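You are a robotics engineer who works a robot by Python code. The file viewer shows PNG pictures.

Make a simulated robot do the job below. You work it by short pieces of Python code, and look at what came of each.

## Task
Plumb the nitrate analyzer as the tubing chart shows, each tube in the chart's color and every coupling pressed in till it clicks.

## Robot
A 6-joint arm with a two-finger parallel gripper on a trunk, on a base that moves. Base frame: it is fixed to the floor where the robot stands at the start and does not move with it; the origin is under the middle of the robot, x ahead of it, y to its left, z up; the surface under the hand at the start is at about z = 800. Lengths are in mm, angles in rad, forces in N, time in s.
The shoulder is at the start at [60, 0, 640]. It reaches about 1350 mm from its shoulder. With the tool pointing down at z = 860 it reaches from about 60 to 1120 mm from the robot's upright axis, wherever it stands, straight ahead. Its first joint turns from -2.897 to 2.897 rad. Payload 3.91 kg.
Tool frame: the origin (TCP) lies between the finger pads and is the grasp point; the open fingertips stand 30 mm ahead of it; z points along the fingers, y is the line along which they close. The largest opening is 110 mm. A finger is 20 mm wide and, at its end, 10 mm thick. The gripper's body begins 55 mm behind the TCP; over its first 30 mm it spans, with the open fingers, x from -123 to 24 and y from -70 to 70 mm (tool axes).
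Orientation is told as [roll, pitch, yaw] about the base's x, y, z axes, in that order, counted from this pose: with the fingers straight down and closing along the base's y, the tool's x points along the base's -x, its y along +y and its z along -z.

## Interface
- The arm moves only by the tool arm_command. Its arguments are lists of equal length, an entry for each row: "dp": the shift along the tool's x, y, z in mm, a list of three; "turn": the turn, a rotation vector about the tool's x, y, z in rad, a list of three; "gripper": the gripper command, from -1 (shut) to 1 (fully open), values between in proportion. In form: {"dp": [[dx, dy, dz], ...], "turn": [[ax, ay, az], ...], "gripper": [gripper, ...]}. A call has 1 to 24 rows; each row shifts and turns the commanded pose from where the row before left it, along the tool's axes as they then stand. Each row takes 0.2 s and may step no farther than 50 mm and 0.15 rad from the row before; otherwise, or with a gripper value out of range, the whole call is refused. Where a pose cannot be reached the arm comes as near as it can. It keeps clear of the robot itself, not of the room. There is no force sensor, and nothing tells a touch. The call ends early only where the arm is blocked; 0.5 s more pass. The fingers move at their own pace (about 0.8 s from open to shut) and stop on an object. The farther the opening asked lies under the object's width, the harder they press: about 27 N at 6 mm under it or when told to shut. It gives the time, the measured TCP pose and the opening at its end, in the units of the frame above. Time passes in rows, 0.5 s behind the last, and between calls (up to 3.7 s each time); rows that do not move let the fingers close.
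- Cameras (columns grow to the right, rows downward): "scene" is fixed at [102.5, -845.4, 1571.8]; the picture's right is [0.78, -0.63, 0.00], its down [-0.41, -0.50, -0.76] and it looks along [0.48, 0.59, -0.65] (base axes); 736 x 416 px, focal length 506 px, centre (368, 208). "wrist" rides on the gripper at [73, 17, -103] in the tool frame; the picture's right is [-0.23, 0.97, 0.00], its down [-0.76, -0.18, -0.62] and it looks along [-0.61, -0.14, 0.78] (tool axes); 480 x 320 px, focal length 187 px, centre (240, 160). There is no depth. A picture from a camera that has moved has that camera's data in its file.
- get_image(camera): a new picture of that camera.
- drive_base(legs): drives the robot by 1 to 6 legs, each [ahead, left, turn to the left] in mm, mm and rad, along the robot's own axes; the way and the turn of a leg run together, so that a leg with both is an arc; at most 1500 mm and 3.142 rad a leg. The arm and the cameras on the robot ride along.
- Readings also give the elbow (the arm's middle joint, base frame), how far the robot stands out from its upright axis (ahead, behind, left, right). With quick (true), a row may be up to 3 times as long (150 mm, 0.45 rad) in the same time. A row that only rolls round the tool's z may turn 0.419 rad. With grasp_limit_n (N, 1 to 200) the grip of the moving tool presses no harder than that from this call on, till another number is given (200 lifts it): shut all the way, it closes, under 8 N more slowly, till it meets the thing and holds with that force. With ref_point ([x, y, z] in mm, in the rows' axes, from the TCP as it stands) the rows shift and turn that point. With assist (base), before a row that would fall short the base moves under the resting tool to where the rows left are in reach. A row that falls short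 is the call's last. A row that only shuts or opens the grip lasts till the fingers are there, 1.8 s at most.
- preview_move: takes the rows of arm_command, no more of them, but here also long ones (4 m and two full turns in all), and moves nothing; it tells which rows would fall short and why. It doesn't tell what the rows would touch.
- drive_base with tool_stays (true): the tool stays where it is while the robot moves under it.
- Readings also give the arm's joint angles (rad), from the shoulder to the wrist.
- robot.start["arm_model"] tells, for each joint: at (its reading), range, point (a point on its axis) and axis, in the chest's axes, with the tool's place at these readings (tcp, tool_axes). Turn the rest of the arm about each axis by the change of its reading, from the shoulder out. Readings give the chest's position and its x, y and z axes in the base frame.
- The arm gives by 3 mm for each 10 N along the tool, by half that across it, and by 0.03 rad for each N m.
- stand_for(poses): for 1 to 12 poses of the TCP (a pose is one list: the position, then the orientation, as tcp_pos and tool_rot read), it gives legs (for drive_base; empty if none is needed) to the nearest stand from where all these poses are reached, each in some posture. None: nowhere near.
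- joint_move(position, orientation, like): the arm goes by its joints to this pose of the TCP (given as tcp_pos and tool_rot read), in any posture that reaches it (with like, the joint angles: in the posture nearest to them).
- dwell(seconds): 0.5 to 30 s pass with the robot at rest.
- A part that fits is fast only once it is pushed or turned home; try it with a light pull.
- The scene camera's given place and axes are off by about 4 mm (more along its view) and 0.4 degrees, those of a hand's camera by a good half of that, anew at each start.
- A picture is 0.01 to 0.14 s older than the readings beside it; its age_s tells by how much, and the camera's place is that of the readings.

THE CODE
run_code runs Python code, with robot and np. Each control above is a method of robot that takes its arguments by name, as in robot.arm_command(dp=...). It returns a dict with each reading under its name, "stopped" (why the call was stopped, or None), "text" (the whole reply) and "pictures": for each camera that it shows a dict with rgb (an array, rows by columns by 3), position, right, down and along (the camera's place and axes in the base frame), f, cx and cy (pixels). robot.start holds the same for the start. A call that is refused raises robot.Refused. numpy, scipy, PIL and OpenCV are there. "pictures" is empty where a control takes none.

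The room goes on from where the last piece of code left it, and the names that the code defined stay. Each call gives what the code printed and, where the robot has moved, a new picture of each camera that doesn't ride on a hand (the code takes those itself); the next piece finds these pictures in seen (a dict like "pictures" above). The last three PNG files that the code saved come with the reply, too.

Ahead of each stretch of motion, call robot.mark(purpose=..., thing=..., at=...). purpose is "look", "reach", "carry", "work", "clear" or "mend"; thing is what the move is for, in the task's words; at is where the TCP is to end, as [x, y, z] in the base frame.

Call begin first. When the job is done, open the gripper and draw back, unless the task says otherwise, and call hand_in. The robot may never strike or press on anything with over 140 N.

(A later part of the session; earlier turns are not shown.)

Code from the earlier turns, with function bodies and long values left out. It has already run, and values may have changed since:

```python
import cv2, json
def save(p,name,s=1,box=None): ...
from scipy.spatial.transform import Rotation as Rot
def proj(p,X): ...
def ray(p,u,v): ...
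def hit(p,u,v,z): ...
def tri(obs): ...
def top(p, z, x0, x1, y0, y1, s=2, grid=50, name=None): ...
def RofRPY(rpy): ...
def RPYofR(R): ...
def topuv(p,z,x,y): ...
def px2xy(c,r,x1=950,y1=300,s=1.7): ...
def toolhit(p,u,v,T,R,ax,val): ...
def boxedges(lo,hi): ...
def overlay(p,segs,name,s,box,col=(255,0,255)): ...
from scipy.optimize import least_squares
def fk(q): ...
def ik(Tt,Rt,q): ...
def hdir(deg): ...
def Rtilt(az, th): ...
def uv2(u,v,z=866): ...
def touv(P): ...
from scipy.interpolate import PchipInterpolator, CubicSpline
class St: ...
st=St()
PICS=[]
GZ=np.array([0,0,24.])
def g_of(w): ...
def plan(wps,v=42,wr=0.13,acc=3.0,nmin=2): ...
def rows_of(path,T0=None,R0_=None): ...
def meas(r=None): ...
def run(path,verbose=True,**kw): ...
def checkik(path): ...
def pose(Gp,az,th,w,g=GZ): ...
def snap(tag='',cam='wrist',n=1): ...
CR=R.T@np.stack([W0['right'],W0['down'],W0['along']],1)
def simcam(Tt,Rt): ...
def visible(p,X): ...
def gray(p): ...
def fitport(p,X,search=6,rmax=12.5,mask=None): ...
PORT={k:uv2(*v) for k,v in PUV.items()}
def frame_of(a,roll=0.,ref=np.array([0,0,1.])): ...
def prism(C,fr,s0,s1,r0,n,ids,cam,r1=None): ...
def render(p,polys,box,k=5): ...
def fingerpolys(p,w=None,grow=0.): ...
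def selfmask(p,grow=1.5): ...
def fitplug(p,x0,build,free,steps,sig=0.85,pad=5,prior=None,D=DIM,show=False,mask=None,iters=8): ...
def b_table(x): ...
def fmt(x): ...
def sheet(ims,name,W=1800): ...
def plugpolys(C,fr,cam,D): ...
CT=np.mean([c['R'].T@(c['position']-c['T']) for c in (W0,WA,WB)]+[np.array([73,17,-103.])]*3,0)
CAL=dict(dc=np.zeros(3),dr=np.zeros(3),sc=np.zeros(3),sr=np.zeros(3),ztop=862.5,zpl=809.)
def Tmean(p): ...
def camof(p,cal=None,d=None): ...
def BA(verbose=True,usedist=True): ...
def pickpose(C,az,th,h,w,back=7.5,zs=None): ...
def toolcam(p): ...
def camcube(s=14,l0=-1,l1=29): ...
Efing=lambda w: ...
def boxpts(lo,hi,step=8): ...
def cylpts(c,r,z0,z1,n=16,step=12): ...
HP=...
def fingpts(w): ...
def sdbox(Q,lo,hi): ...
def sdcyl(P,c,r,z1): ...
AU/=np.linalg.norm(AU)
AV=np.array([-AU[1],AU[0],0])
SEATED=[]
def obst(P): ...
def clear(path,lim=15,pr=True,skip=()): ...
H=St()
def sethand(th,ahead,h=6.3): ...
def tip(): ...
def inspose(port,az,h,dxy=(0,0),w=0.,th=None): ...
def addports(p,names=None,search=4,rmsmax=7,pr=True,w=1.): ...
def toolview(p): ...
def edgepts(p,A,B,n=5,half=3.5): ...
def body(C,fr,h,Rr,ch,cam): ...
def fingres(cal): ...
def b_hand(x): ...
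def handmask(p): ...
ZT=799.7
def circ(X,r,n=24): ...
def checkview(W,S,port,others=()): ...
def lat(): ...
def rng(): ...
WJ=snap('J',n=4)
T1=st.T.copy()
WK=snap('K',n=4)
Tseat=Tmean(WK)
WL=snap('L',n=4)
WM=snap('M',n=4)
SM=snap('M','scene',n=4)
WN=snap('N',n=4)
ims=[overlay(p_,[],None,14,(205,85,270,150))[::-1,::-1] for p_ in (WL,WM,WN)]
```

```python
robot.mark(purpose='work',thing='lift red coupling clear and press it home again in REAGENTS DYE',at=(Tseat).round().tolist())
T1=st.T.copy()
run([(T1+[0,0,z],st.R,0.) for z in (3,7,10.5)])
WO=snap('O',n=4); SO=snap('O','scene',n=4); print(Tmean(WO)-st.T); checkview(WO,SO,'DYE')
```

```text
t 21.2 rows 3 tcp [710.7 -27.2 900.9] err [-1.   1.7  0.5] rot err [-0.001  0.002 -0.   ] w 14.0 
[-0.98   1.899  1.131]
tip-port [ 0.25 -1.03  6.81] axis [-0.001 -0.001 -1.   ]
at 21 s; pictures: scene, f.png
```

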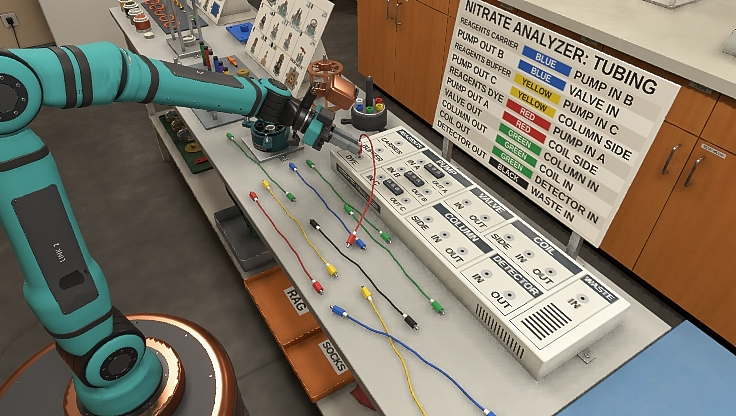

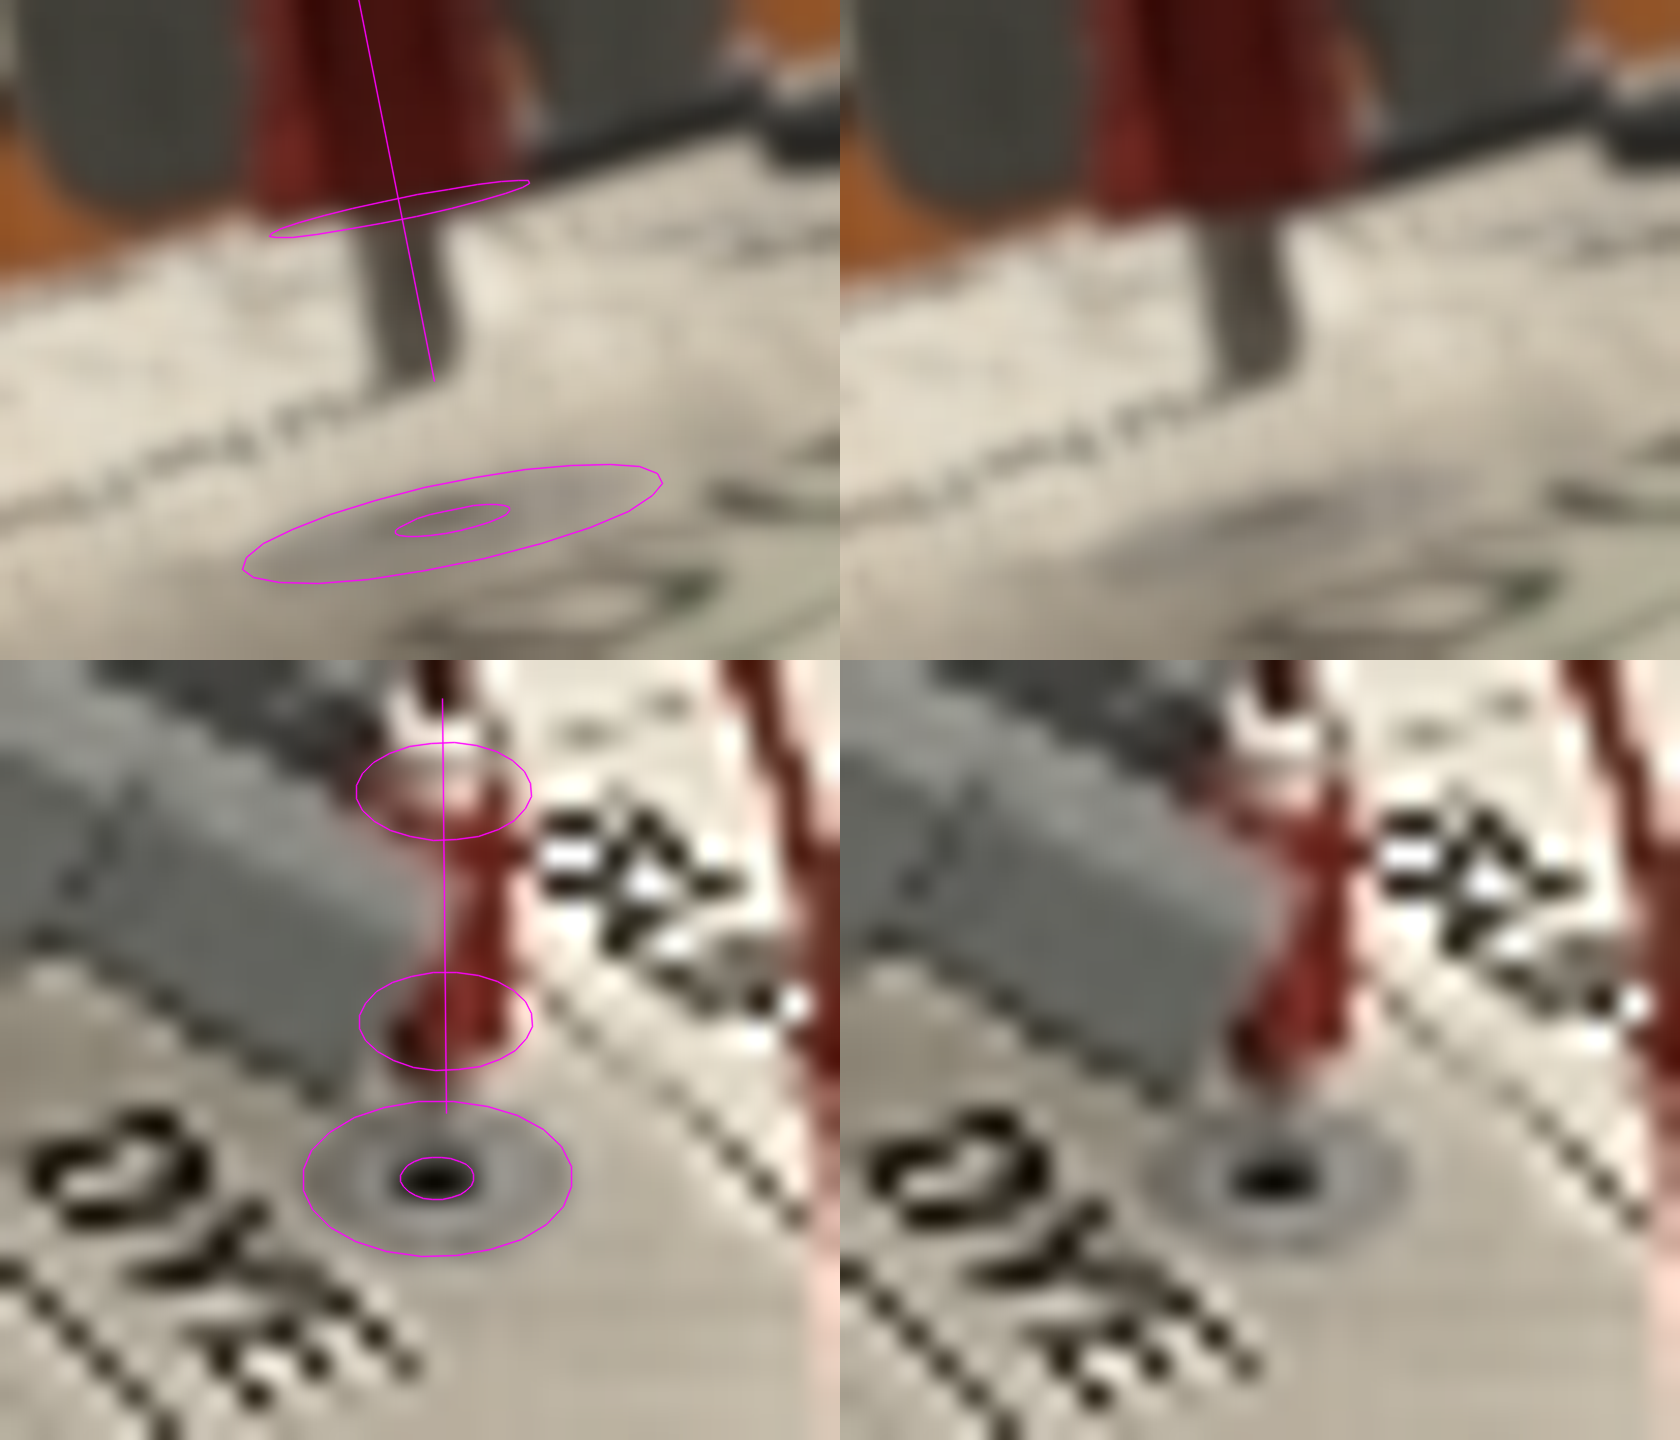

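```python
T1=st.T+0.4*lat()*0
PR=[]
def rec(tag):
    W=snap(tag,n=3); Tm=Tmean(W); e=Rot.from_matrix(W['R']@st.R.T).as_rotvec(); tp=Tm+W['R']@tip()
    PR.append(W); print(tag,'cmd z %.1f'%st.T[2],'lag %.2f'%(Tm-st.T)[2],'lat %.2f rng %.2f'%((Tm-st.T)@lat(),(Tm-st.T)@rng()),'pitch %.4f'%(e@lat()),'tip',(tp-PORT[H.port]).round(2),'w',W['w']); return W
H.port='DYE'
run([(T1+[0,0,-z],st.R,0.) for z in (3,6.5,10,13,15)],verbose=False); rec('p0')
for z in (17,19,21.5,25):
    run([(T1+[0,0,-z],st.R,0.)],verbose=False); rec('p')
def gapsheet(ps,name='f.png'):
    ims=[overlay(p_,[],None,10,(218,92,258,148))[::-1,::-1] for p_ in ps]
    sheet([(255*(i/255.)**0.7).astype(np.uint8) for i in ims],name,2000)
gapsheet(PR)
```

```text
p0 cmd z 885.4 lag 3.78 lat 1.60 rng -2.39 pitch -0.0083 tip [ 0.93 -0.3  -5.29] w 14.1
p cmd z 883.4 lag 4.37 lat 0.55 rng -2.15 pitch -0.0084 tip [ 0.44 -1.12 -6.7 ] w 14.1
p cmd z 881.4 lag 4.52 lat 0.37 rng -2.82 pitch -0.0084 tip [-0.16 -0.77 -8.55] w 14.1
p cmd z 878.9 lag 6.93 lat 0.50 rng -2.15 pitch -0.0133 tip [ 0.56 -1.26 -8.5 ] w 14.1
p cmd z 875.4 lag 10.14 lat 1.02 rng -2.67 pitch -0.0234 tip [ 0.91 -0.66 -8.51] w 14.0
at 25 s; pictures: scene, f.png
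```

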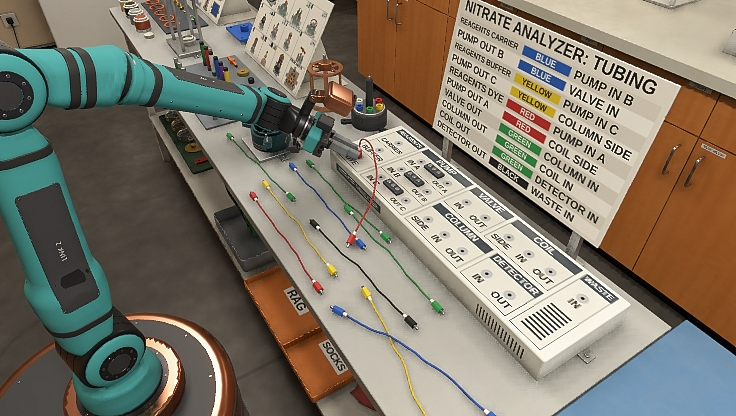

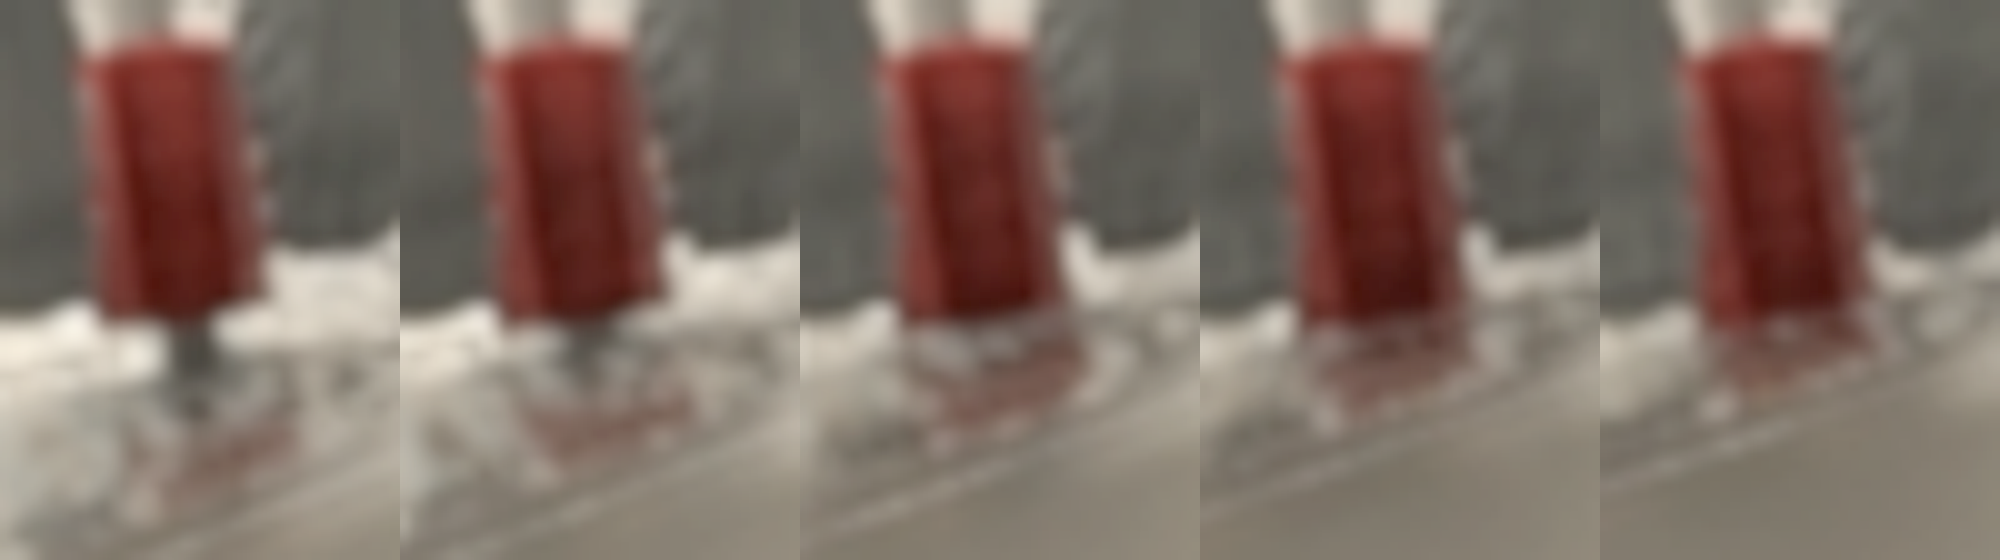

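```python
zs=886.0; PR=[]; T1=st.T.copy(); T1[2]=zs
run([(T1+[0,0,z],st.R,0.) for z in (-7,-3,0.3)],verbose=False); W=rec('q')
for z in (1.5,2.7):
    run([(T1+[0,0,z],st.R,0.)],verbose=False); W=rec('q')
    if (Tmean(W)+W['R']@tip()-PORT['DYE'])[2]>-7.3: break
gapsheet(PR)
```

```text
q cmd z 886.3 lag -0.52 lat 1.86 rng -2.09 pitch 0.0016 tip [ 1.05 -0.11 -8.92] w 14.0
q cmd z 887.5 lag -1.28 lat 1.57 rng -2.01 pitch 0.0026 tip [ 0.88 -0.34 -8.51] w 14.0
q cmd z 888.7 lag -0.87 lat 1.49 rng -1.58 pitch 0.0067 tip [ 1.16 -0.46 -7.01] w 14.0
at 26 s; pictures: scene, f.png
```

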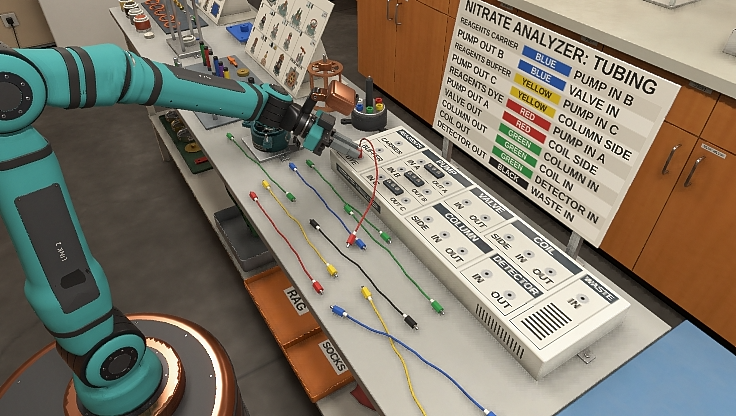

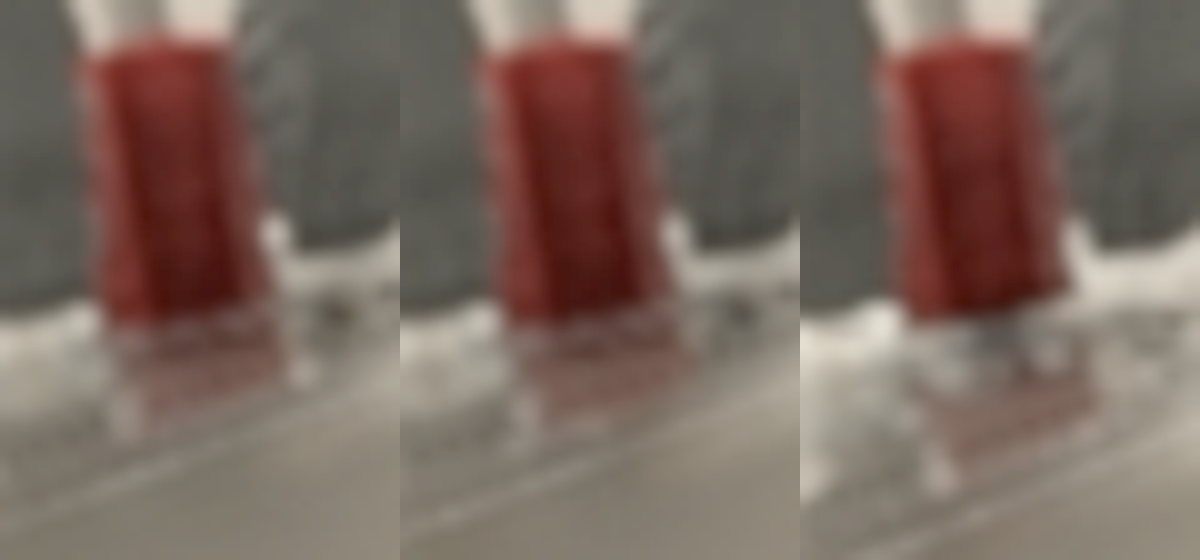

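```python
def depthhit(c,u,v):
    d=ray(c,u,v); o=c['position']; best=(1800.,'far')
    if d[2]<0:
        t=(ZT+1-o[2])/d[2]; q=touv(o+t*d)
        if -225<q[1]<290 and q[0]<900: best=(t,'table')
    ou=np.r_[touv(o),o[2]]; du=np.array([d@AU,d@AV,d[2]])
    for nm,lo,hi in (('box',(-10,2,800),(694,218,CAL['ztop'])),('chart',(112,224,920),(605,230,1240))):
        t1=(np.array(lo)-ou)/du; t2=(np.array(hi)-ou)/du; tn=np.minimum(t1,t2); tf=np.maximum(t1,t2).min()
        if tn.max()<tf and 0<tn.max()<best[0]: best=(tn.max(),nm if nm=='chart' or tn.argmax()<2 else 'top')
    return o+best[0]*d,best[1]
def relpose(ref,ps,usetop=False):
    c=camof(ref); g0=cv2.cvtColor(ref['rgb'],cv2.COLOR_RGB2GRAY); m=(~(cv2.dilate(selfmask(c).astype(np.uint8),np.ones((17,17),np.uint8))>0)).astype(np.uint8); m[85:200,215:270]=0
    f0=cv2.goodFeaturesToTrack(g0,400,0.01,5,mask=m,blockSize=5); X=[];keep=[]
    for i,(u,v) in enumerate(f0[:,0]):
        P,k=depthhit(c,u+.5,v+.5)
        if k!='top' or usetop: X.append(P); keep.append(i)
    f0=f0[keep]; X=np.array(X); out=[]
    for p in ps:
        g1=cv2.cvtColor(p['rgb'],cv2.COLOR_RGB2GRAY); g1=np.clip(g1.astype(float)*g0[:180].mean()/g1[:180].mean(),0,255).astype(np.uint8)
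        cp=camof(p); guess=(proj(cp,X)-.5).astype(np.float32)[:,None]
        f1,ok,er=cv2.calcOpticalFlowPyrLK(g0,g1,f0,guess.copy(),winSize=(11,11),maxLevel=1,flags=cv2.OPTFLOW_USE_INITIAL_FLOW,criteria=(3,40,0.002)); ok=ok[:,0]>0
        def res(z):
            Tt=c['T']+z[:3]; Rt=Rot.from_rotvec(z[3:]/200).as_matrix()@c['R']; q=dict(c); q['position']=Tt+Rt@(CT+CAL['dc']); q['right'],q['down'],q['along']=(Rt@Rot.from_rotvec(CAL['dr']).as_matrix()@CR).T
            return (proj(q,X[ok])-f1[ok,0]-.5).ravel()
        z0=np.r_[cp['T']-c['T'],200*Rot.from_matrix(cp['R']@c['R'].T).as_rotvec()]
        s=least_squares(res,z0,loss='cauchy',f_scale=0.1); z=s.x
        out.append((c['T']+z[:3],Rot.from_rotvec(z[3:]/200).as_matrix()@c['R'],np.median(np.abs(s.fun))))
    return out
seq=[p for p in PICS if p['cam']=='wrist' and p['tag'] in 'G H I J K L M N O p0 p q'.split()]
for p,(Tt,Rt,e) in zip(seq,relpose(WL,seq)):
    er=Rot.from_matrix(Rt@p['Rc'].T).as_rotvec(); d=Tt-p['Tc']
    print(p['tag'],'cmd %.1f'%p['Tc'][2],'lag %.2f lat %.2f rng %.2f'%(d[2],d@lat(),d@rng()),'pitch %.4f'%(er@lat()),'tip',(Tt+Rt@tip()-PORT['DYE']).round(2),'res %.2f'%e,' read-vis',(Tmean(p)-Tt).round(1))
```

```text
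G cmd 901.4 lag -0.85 lat 0.51 rng -0.72 pitch 0.0019 tip [ 2.64 -1.14  5.8 ] res 0.71  read-vis [-0.4  0.4 -0.1]
H cmd 891.9 lag 1.95 lat 1.32 rng -1.15 pitch -0.0000 tip [ 1.66 -0.9  -0.84] res 0.28  read-vis [-1.4  0.5 -0.2]
I cmd 888.9 lag 2.76 lat 1.45 rng -1.46 pitch -0.0039 tip [ 1.59 -0.72 -2.93] res 0.25  read-vis [-0.4 -0.4  0.1]
J cmd 879.4 lag 6.50 lat 1.88 rng -1.83 pitch -0.0117 tip [ 1.64 -0.54 -8.48] res 0.20  read-vis [-0.6  0.4 -0.2]
K cmd 877.4 lag 8.36 lat 1.90 rng -2.01 pitch -0.0162 tip [ 1.66 -0.49 -8.49] res 0.23  read-vis [-0.5  0.4  0.1]
L cmd 886.9 lag -0.66 lat 2.09 rng -1.47 pitch 0.0027 tip [ 1.62 -0.36 -8.53] res 0.00  read-vis [-0.  0.  0.]
M cmd 888.4 lag -1.07 lat 1.95 rng -1.17 pitch 0.0104 tip [ 1.63 -0.4  -7.65] res 0.15  read-vis [-0.7 -0.3 -0.3]
N cmd 889.9 lag -1.43 lat 1.98 rng -1.06 pitch 0.0109 tip [ 1.66 -0.49 -6.53] res 0.19  read-vis [-1.   0.2  0.1]
O cmd 900.4 lag 1.07 lat 0.99 rng -0.59 pitch 0.0033 tip [ 1.39 -1.8   6.68] res 0.67  read-vis [-1.3  0.8  0.1]
p0 cmd 885.4 lag 4.56 lat 1.44 rng -1.55 pitch -0.0067 tip [ 1.36 -0.97 -4.56] res 0.18  read-vis [-0.5  0.7 -0.8]
p cmd 883.4 lag 4.89 lat 1.40 rng -1.52 pitch -0.0044 tip [ 1.36 -0.9  -6.29] res 0.15  read-vis [-1.  -0.2 -0.5]
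p cmd 881.4 lag 5.45 lat 1.44 rng -1.60 pitch -0.0044 tip [ 1.36 -0.78 -7.73] res 0.11  read-vis [-1.6  0.1 -0.9]
p cmd 878.9 lag 7.05 lat 1.49 rng -1.74 pitch -0.0096 tip [ 1.41 -0.8  -8.48] res 0.18  read-vis [-1.  -0.4 -0.1]
p cmd 875.4 lag 10.00 lat 1.82 rng -2.07 pitch -0.0208 tip [ 1.75 -0.54 -8.72] res 0.27  read-vis [-1.  -0.1  0.1]
q cmd 886.3 lag -0.35 lat 2.18 rng -1.43 pitch 0.0025 tip [ 1.69 -0.35 -8.77] res 0.07  read-vis [-0.7  0.2 -0.2]
q cmd 887.5 lag -1.44 lat 2.24 rng -1.32 pitch 0.0060 tip [ 1.7  -0.33 -8.75] res 0.11  read-vis [-1.   0.   0.2]
q cmd 888.7 lag -0.82 lat 1.94 rng -1.06 pitch 0.0098 tip [ 1.74 -0.47 -7.04] res 0.17  read-vis [-0.7  0.1 -0.1]
at 26 s; pictures: none, as the robot has not moved
```

```python
T1=st.T+np.array([0.25,1.3,0]); T1[2]=0
run([(T1+[0,0,z],st.R,0.) for z in (892,896.5,899,899,896,892,888,884,880,877,875,875,875)],verbose=False)
PR=[]; rec('r')
run([(T1+[0,0,z],st.R,0.) for z in (879,883,886.3)],verbose=False); rec('r')
def vis(W,ref):
    Tt,Rt,e=relpose(ref,[W])[0]; er=Rot.from_matrix(Rt@W['Rc'].T).as_rotvec(); d=Tt-W['Tc']; tp=Tt+Rt@tip()-PORT[H.port]
    print('   vis lag %.2f lat %.2f rng %.2f'%(d[2],d@lat(),d@rng()),'pitch %.4f'%(er@lat()),'tip',tp.round(2)); return tp[2],d[2]
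vis(PR[0],WL); z0,_=vis(PR[1],WL)
for z in (887.1,887.7,888.3,888.9,889.6):
    run([(T1+[0,0,z],st.R,0.)],verbose=False); W=rec('r'); z1,_=vis(W,WL)
    if z1-z0>0.4: break
gapsheet(PR)
```

```text
r cmd z 875.0 lag 9.46 lat 0.94 rng -2.16 pitch -0.0224 tip [ 1.22  0.03 -9.58] w 14.0
r cmd z 886.3 lag -1.11 lat 0.68 rng -1.43 pitch 0.0056 tip [ 0.8  -0.04 -9.62] w 14.0
   vis lag 10.03 lat 1.24 rng -1.76 pitch -0.0207 tip [ 1.69  0.01 -9.06]
   vis lag -0.66 lat 1.31 rng -0.91 pitch 0.0045 tip [ 1.66  0.02 -9.14]
r cmd z 887.1 lag 0.11 lat 0.59 rng -1.00 pitch 0.0087 tip [ 1.12 -0.17 -7.68] w 14.0
   vis lag 0.14 lat 1.10 rng -0.66 pitch 0.0104 tip [ 1.66 -0.04 -7.7 ]
at 30 s; pictures: scene, f.png
```

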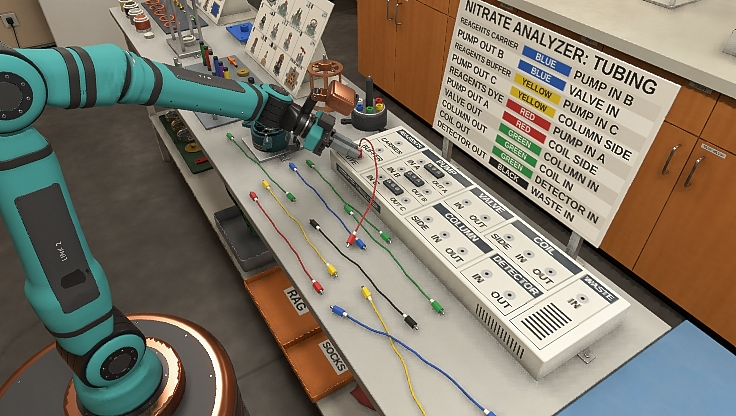

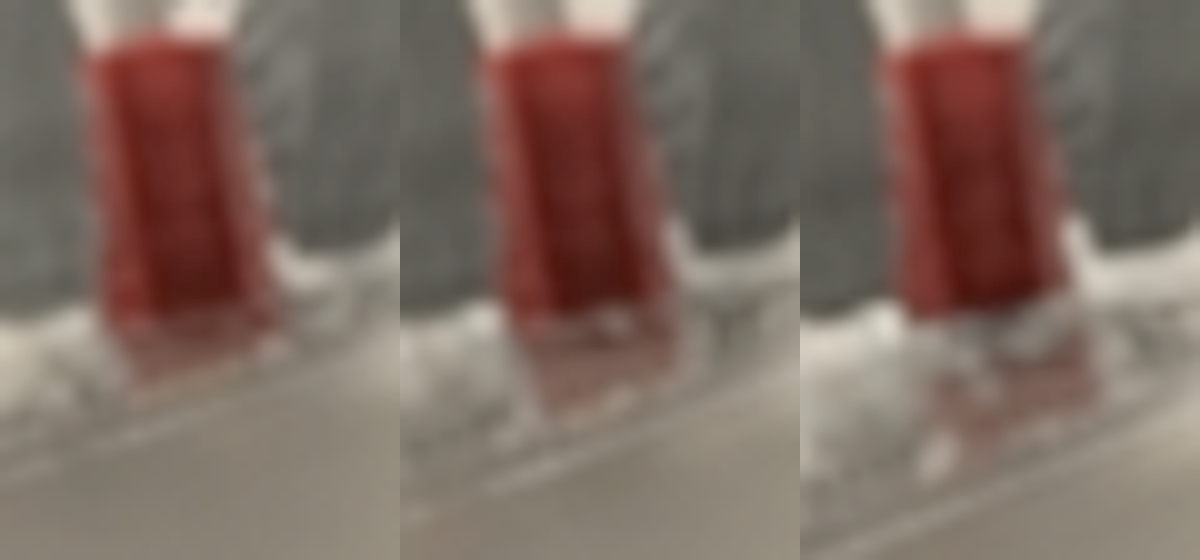

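```python
PR=[]; T1=st.T.copy()
run([(T1,st.R,0.),(T1+[0,0,0.01],st.R,0.),(T1+[0,0,1.2],st.R,0.),(T1+[0,0,2.5],st.R,0.)],verbose=False,grasp_limit_n=2.5); W=rec('s'); vis(W,WL)
gapsheet([PICS[-2],W])
```

```text
s cmd z 889.6 lag 0.72 lat -0.73 rng -0.95 pitch 0.0036 tip [ 0.34 -1.29 -4.44] w 15.0
   vis lag 1.06 lat -0.02 rng -0.58 pitch 0.0038 tip [ 1.12 -1.01 -4.1 ]
at 31 s; pictures: scene, f.png
```

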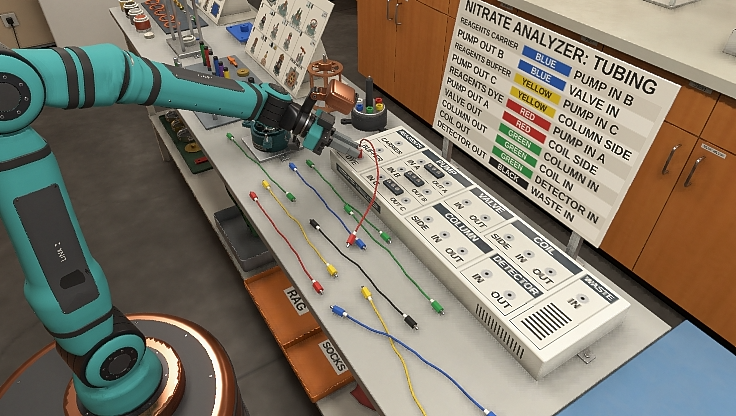

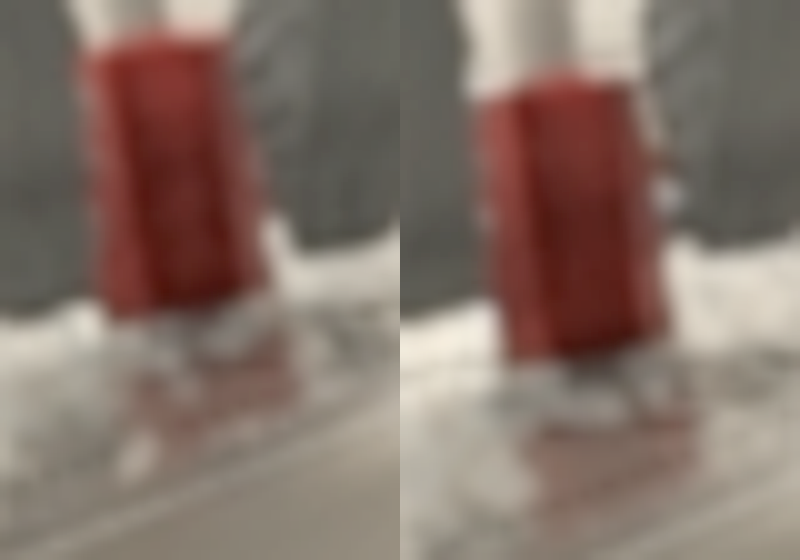

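```python
T1=st.T+0.6*lat()
run([(T1+[0,0,-2.2],st.R,0.),(T1+[0,0,-4.6],st.R,0.)],verbose=False); T1=st.T.copy()
run([(T1,st.R,0.),(T1+[0,0,0.01],st.R,0.),(T1+[0,0,4],st.R,0.),(T1+[0,0,9],st.R,0.),(T1+[0,0,13],st.R,0.)],verbose=False,grasp_limit_n=200)
PR=[]; W=rec('t'); S=snap('t','scene',n=4); checkview(W,S,'DYE')
```

```text
t cmd z 898.0 lag 2.43 lat -1.21 rng -0.93 pitch 0.0027 tip [ 0.52 -1.18  5.7 ] w 13.9
tip-port [ 0.52 -1.18  5.7 ] axis [-0.     0.004 -1.   ]
at 34 s; pictures: scene, f.png
```

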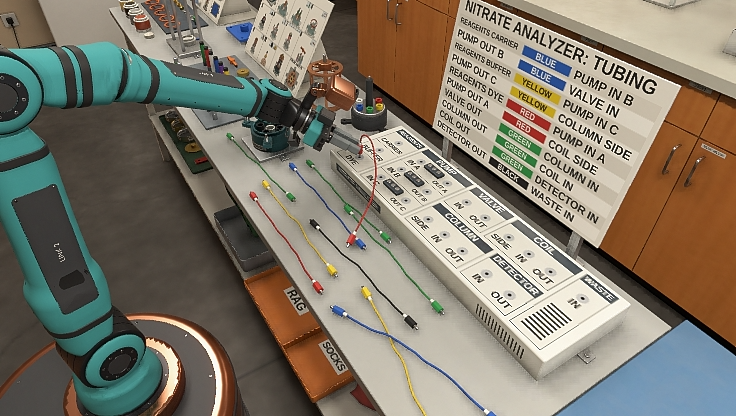

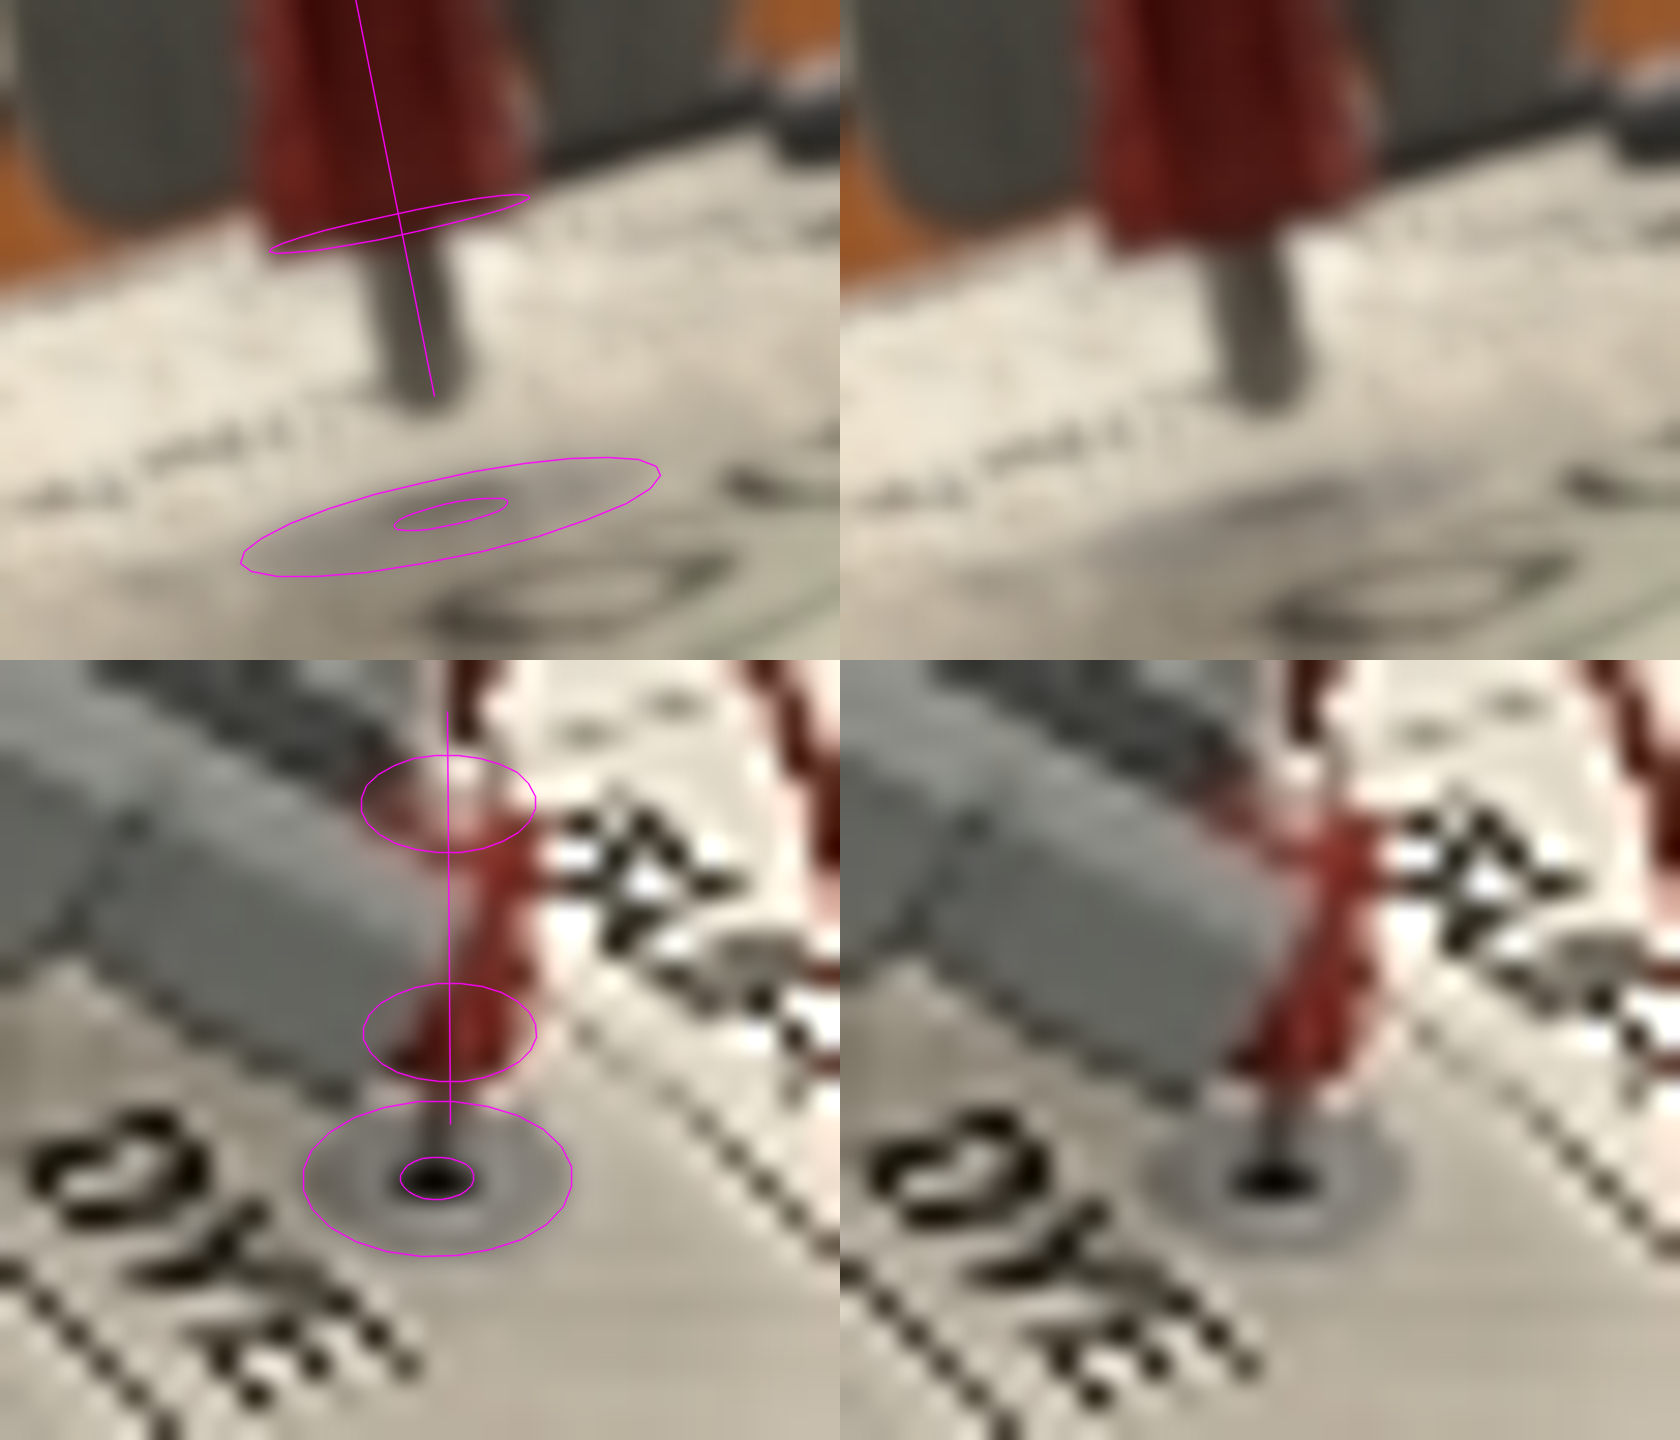

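```python
sethand(29,10.6,4.3); T1=st.T.copy(); PR=[]
run([(T1+[0,0,-z],st.R,0.) for z in (3,7,11,15,18.5,21,21)],verbose=False); W1=rec('u')
vis(W1,WL)
zs=Tmean(W1)[2]+0.4
run([(np.r_[T1[:2],z],st.R,0.) for z in (zs-7,zs-3,zs-0.3)],verbose=False); W2=rec('u'); vis(W2,WL)
gapsheet(PR)
```

```text
u cmd z 877.0 lag 8.81 lat -0.40 rng -1.90 pitch -0.0204 tip [ 0.65  0.01 -9.6 ] w 13.9
   vis lag 9.38 lat 0.56 rng -1.25 pitch -0.0184 tip [ 1.64  0.18 -9.08]
u cmd z 885.9 lag 0.80 lat -0.18 rng -1.72 pitch -0.0004 tip [ 0.37  0.49 -9.24] w 13.9
   vis lag 1.01 lat 0.54 rng -0.80 pitch -0.0006 tip [ 1.48  0.28 -9.03]
at 36 s; pictures: scene, f.png
```

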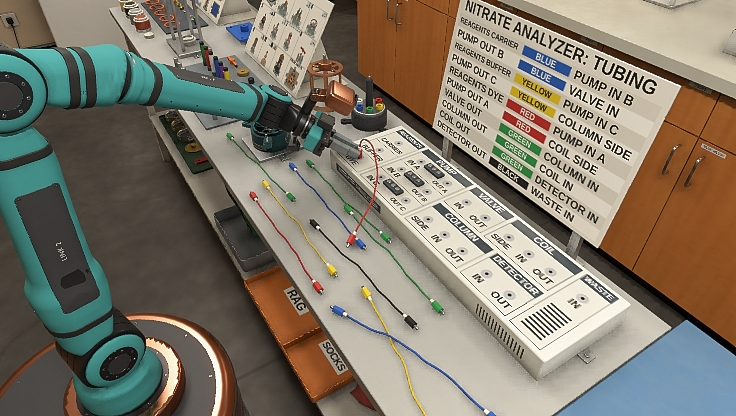

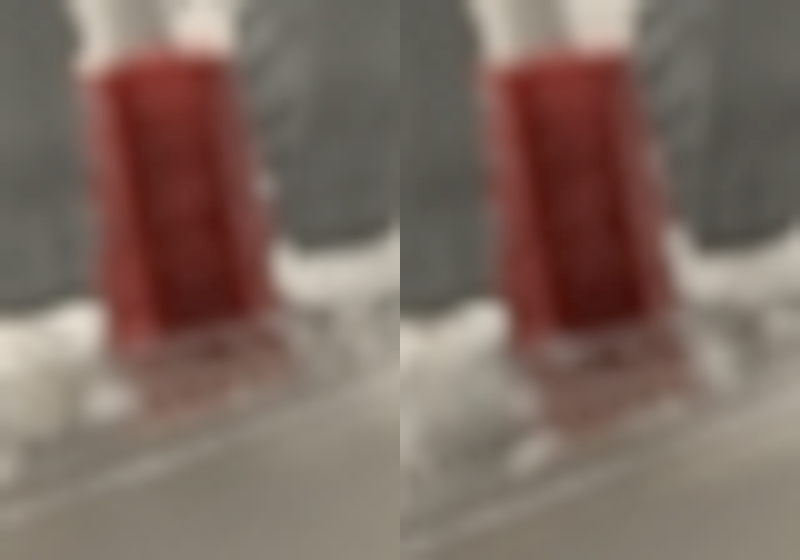

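```python
run([(st.T+[0,0,0.9],st.R,0.)],verbose=False); W3=rec('u'); vis(W3,WL); S=snap('u','scene',n=4)
gapsheet(PR)
def colormask(p,col):
    im=p['rgb'].astype(float); r,g,b=im[...,0],im[...,1],im[...,2]; s=im.sum(2)+30
    return {'red':(r-np.maximum(g,b)*1.25-0.8*np.abs(g-b))/s,'blue':(b-np.maximum(r,g))/s,'green':(g-np.maximum(r,b))/s,'yellow':(np.minimum(r,g*1.2)-b*1.5)/s}[col]
save(W3,'w.png',8,(0,90,260,215)); save(S,'s.png',10,(330,128,400,258))
```

```text
u cmd z 886.8 lag 0.06 lat -0.05 rng -1.15 pitch 0.0037 tip [ 0.76  0.28 -9.18] w 13.9
   vis lag 0.36 lat 0.52 rng -0.60 pitch 0.0056 tip [ 1.44  0.29 -8.94]
at 36 s; pictures: scene, f.png, s.png
```

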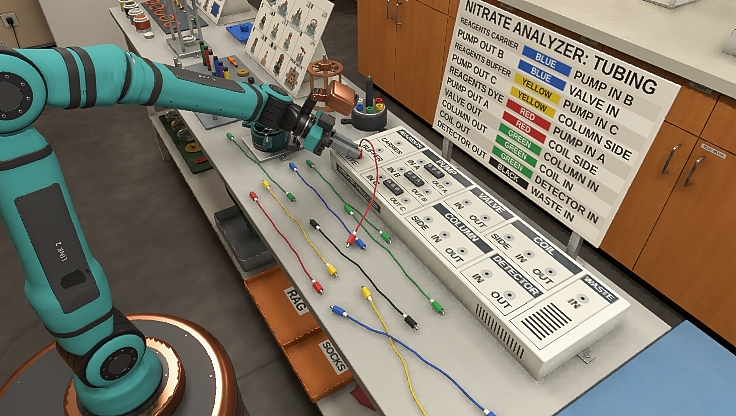

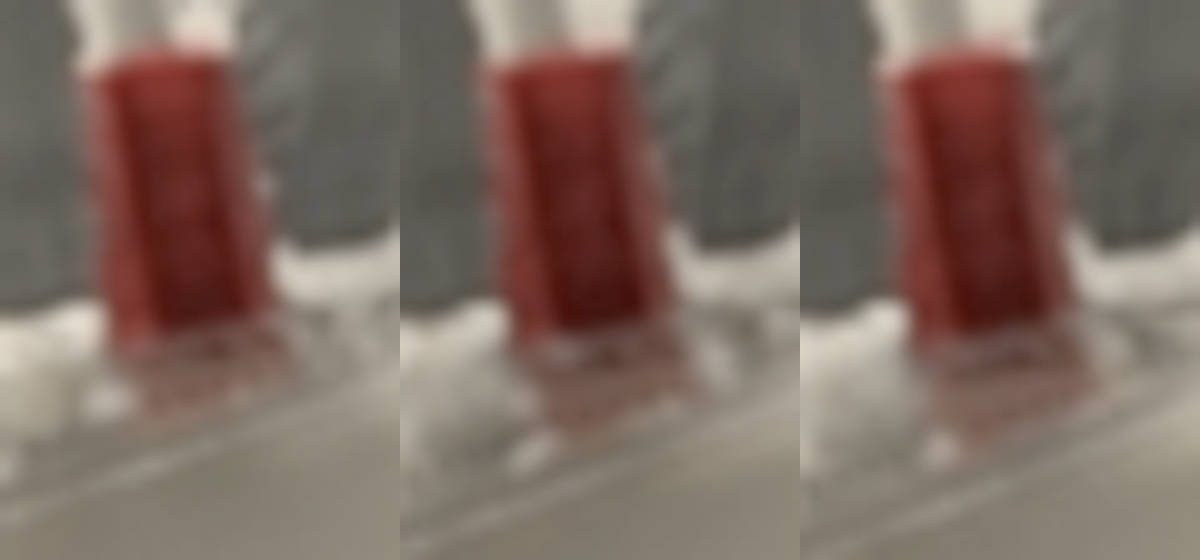

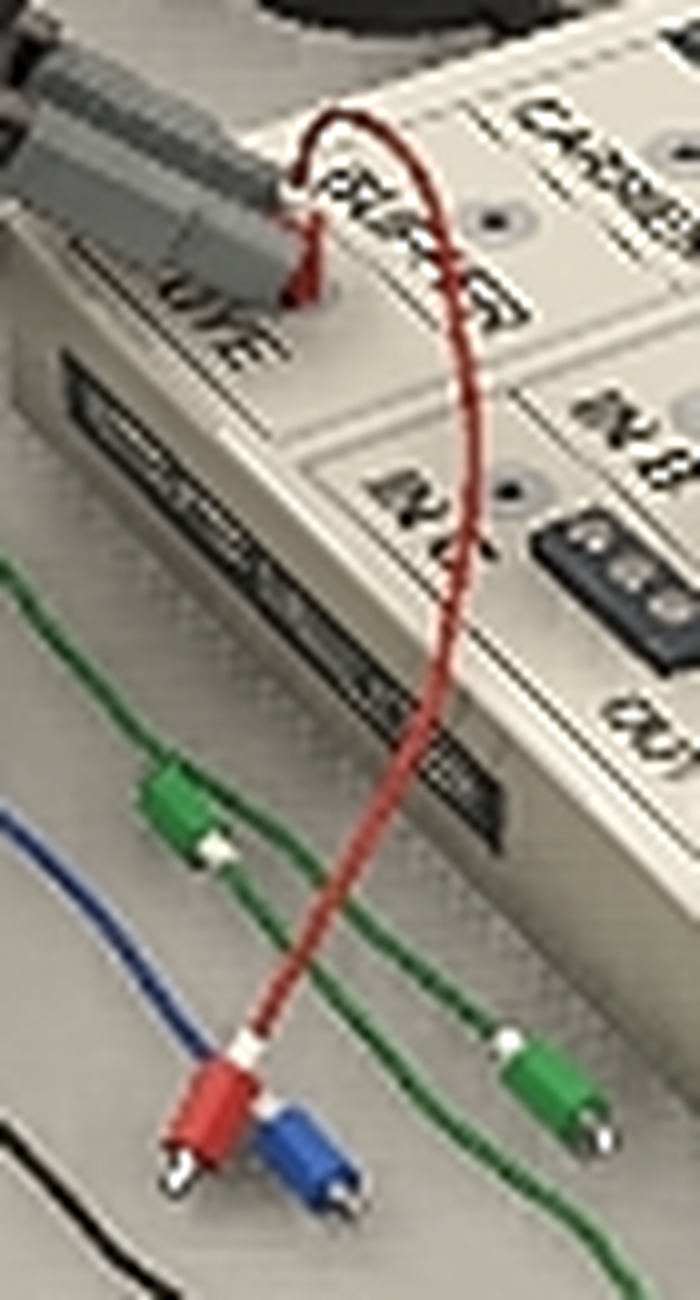

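```python
from scipy.interpolate import splev, splprep, BSpline
from scipy.spatial import cKDTree
def densify(P,n=200):
    P=np.array(P,float); s=np.r_[0,np.cumsum(np.linalg.norm(np.diff(P,axis=0),axis=1))]
    return CubicSpline(s,P)(np.linspace(0,s[-1],n))
def curve3d(views,start,end,init,ncp=9):
    """views: list of (cam, 2D points on the tube). returns dense 3D curve"""
    Q=densify(init,ncp)
    def cur(z): return densify(np.r_[[start],z.reshape(-1,3),[end]],300)
    def res(z):
        C=cur(z); r=[]
        for c,pts in views:
            uv=proj(c,C); d,i=cKDTree(uv).query(pts); i=np.clip(i,1,298); t=uv[i+1]-uv[i-1]; t/=np.linalg.norm(t,axis=1)[:,None]+1e-9
            e=pts-uv[i]; r.append(e[:,0]*t[:,1]-e[:,1]*t[:,0])
        A=np.r_[[start],z.reshape(-1,3),[end]]; L=np.linalg.norm(np.diff(A,axis=0),axis=1)
        r+=[np.diff(A,3,axis=0).ravel()*0.04,(L-L.mean())*0.1]
        return np.concatenate(r)
    s=least_squares(res,Q[1:-1].ravel()); C=cur(s.x); print('len',np.linalg.norm(np.diff(C,axis=0),axis=1).sum().round(),'rms',np.sqrt((s.fun**2).mean()).round(2)); return C
cw=camof(W3); cs=camof(S)
sp=np.array([(300,175),(312,135),(340,113),(385,135),(425,195),(455,290),(473,420),(470,520),(455,620),(432,715),(385,805),(330,905),(265,1020)])/10+[330,128]
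wp=np.array([(863,545),(865,600),(850,645),(822,665),(685,640),(600,603),(500,553),(400,505),(300,466),(200,437),(100,420)])/3.5
print('collar',tri([(cs,330+24.6,128+105.0),(cw,50/3.5,411/3.5)]))
col=tri([(cs,330+24.6,128+105.0),(cw,50/3.5,411/3.5)])[0]
A=PORT['DYE']+[0,0,31]; Cv=curve3d([(cs,sp),(cw,wp)],A,col,[A,A+[-5,-20,35],(A+col)/2+[0,0,20],col])
print(Cv[::20].round()); print(touv(Cv[::20]).round().T)
for z in (803,806,809): print(z,hit(cs,330+17.3,128+118.8,z))
```

```text
collar (array([ 585.182, -211.545,  814.458]), [array([ 0.2, -0.1]), array([-0.7, -0.2])])
len 296.0 rms 0.27
[[ 730.  -45.  891.]
 [ 732.  -52.  911.]
 [ 730.  -66.  923.]
 [ 726.  -85.  928.]
 [ 720. -104.  925.]
 [ 714. -121.  918.]
 [ 707. -137.  909.]
 [ 697. -151.  899.]
 [ 687. -164.  888.]
 [ 676. -174.  876.]
 [ 663. -183.  863.]
 [ 650. -189.  851.]
 [ 634. -195.  840.]
 [ 618. -200.  830.]
 [ 601. -205.  821.]]
[[ 55.  61.  76.  95. 114. 132. 149. 164. 178. 190. 200. 208. 215. 222. 229.]
 [ 47.  50.  50.  48.  44.  41.  35.  27.  18.   9.  -3. -16. -30. -46. -62.]]
803 [ 553.574 -225.949  803.   ]
806 [ 551.821 -228.387  806.   ]
809 [ 550.067 -230.825  809.   ]
at 36 s; pictures: none, as the robot has not moved
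```

```python
OFF=np.array([-2.0,1.8,1.3])
robot.mark(purpose='clear',thing='red coupling in REAGENTS DYE',at=(st.T-st.R[:,2]*35).round().tolist())
T1=st.T+[0,0,-0.8]
run([(T1,st.R,24.),(T1,st.R,24.)])
SEATED.append('DYE')
G0=T1+st.R@GZ
robot.mark(purpose='reach',thing='red tube, second coupling (PUMP IN A)',at=[560,-223,850])
wps=[(T1-st.R[:,2]*32,st.R,24.),pose([640,-50,950],160,-35,24),pose([575,-170,935],195,-5,24),pose([560,-224,872],205,5,24)]
p=plan(wps); checkik(p); clear(p[1:],30)
def tubeclear(path,C):
    best=(1e9,)
    tr=cKDTree(C)
    for i,(Tk,Rk,w) in enumerate(path):
        parts=dict(HP); parts['fingers']=fingpts(max(w,13))
        for nm,Q in parts.items():
            d=tr.query(Tk+OFF+Q@Rk.T)[0].min()
            if d<best[0]: best=(round(float(d),1),nm,i)
    return best
print(tubeclear(p[2:],Cv))
run(p[:2]+p[2:])
W=snap('v',n=4); S=snap('v','scene',n=4); save(W,'w.png',3.5); save(S,'s.png',7,(290,110,440,270))
```

```text
t 37.0 rows 2 tcp [710.9 -26.5 886.9] err [-1.5  0.7  0.9] rot err [0.006 0.001 0.004] w 23.6 
rows 17 max joint step 0.30 min j5 0.70 ok [ 0.39 -0.03  1.93 -0.07  1.3  -0.81]
clear [(20.7, ('fingers', 'plugs'), 0), (21.8, ('fingers', 'analyzer'), 0)]
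(43.7, 'copper', 14)
t 41.7 rows 17 tcp [ 561.  -220.1  896.5] err [-0.9  3.   0.6] rot err [-0.001 -0.001  0.004] w 23.6
at 42 s; pictures: scene, w.png, s.png
```

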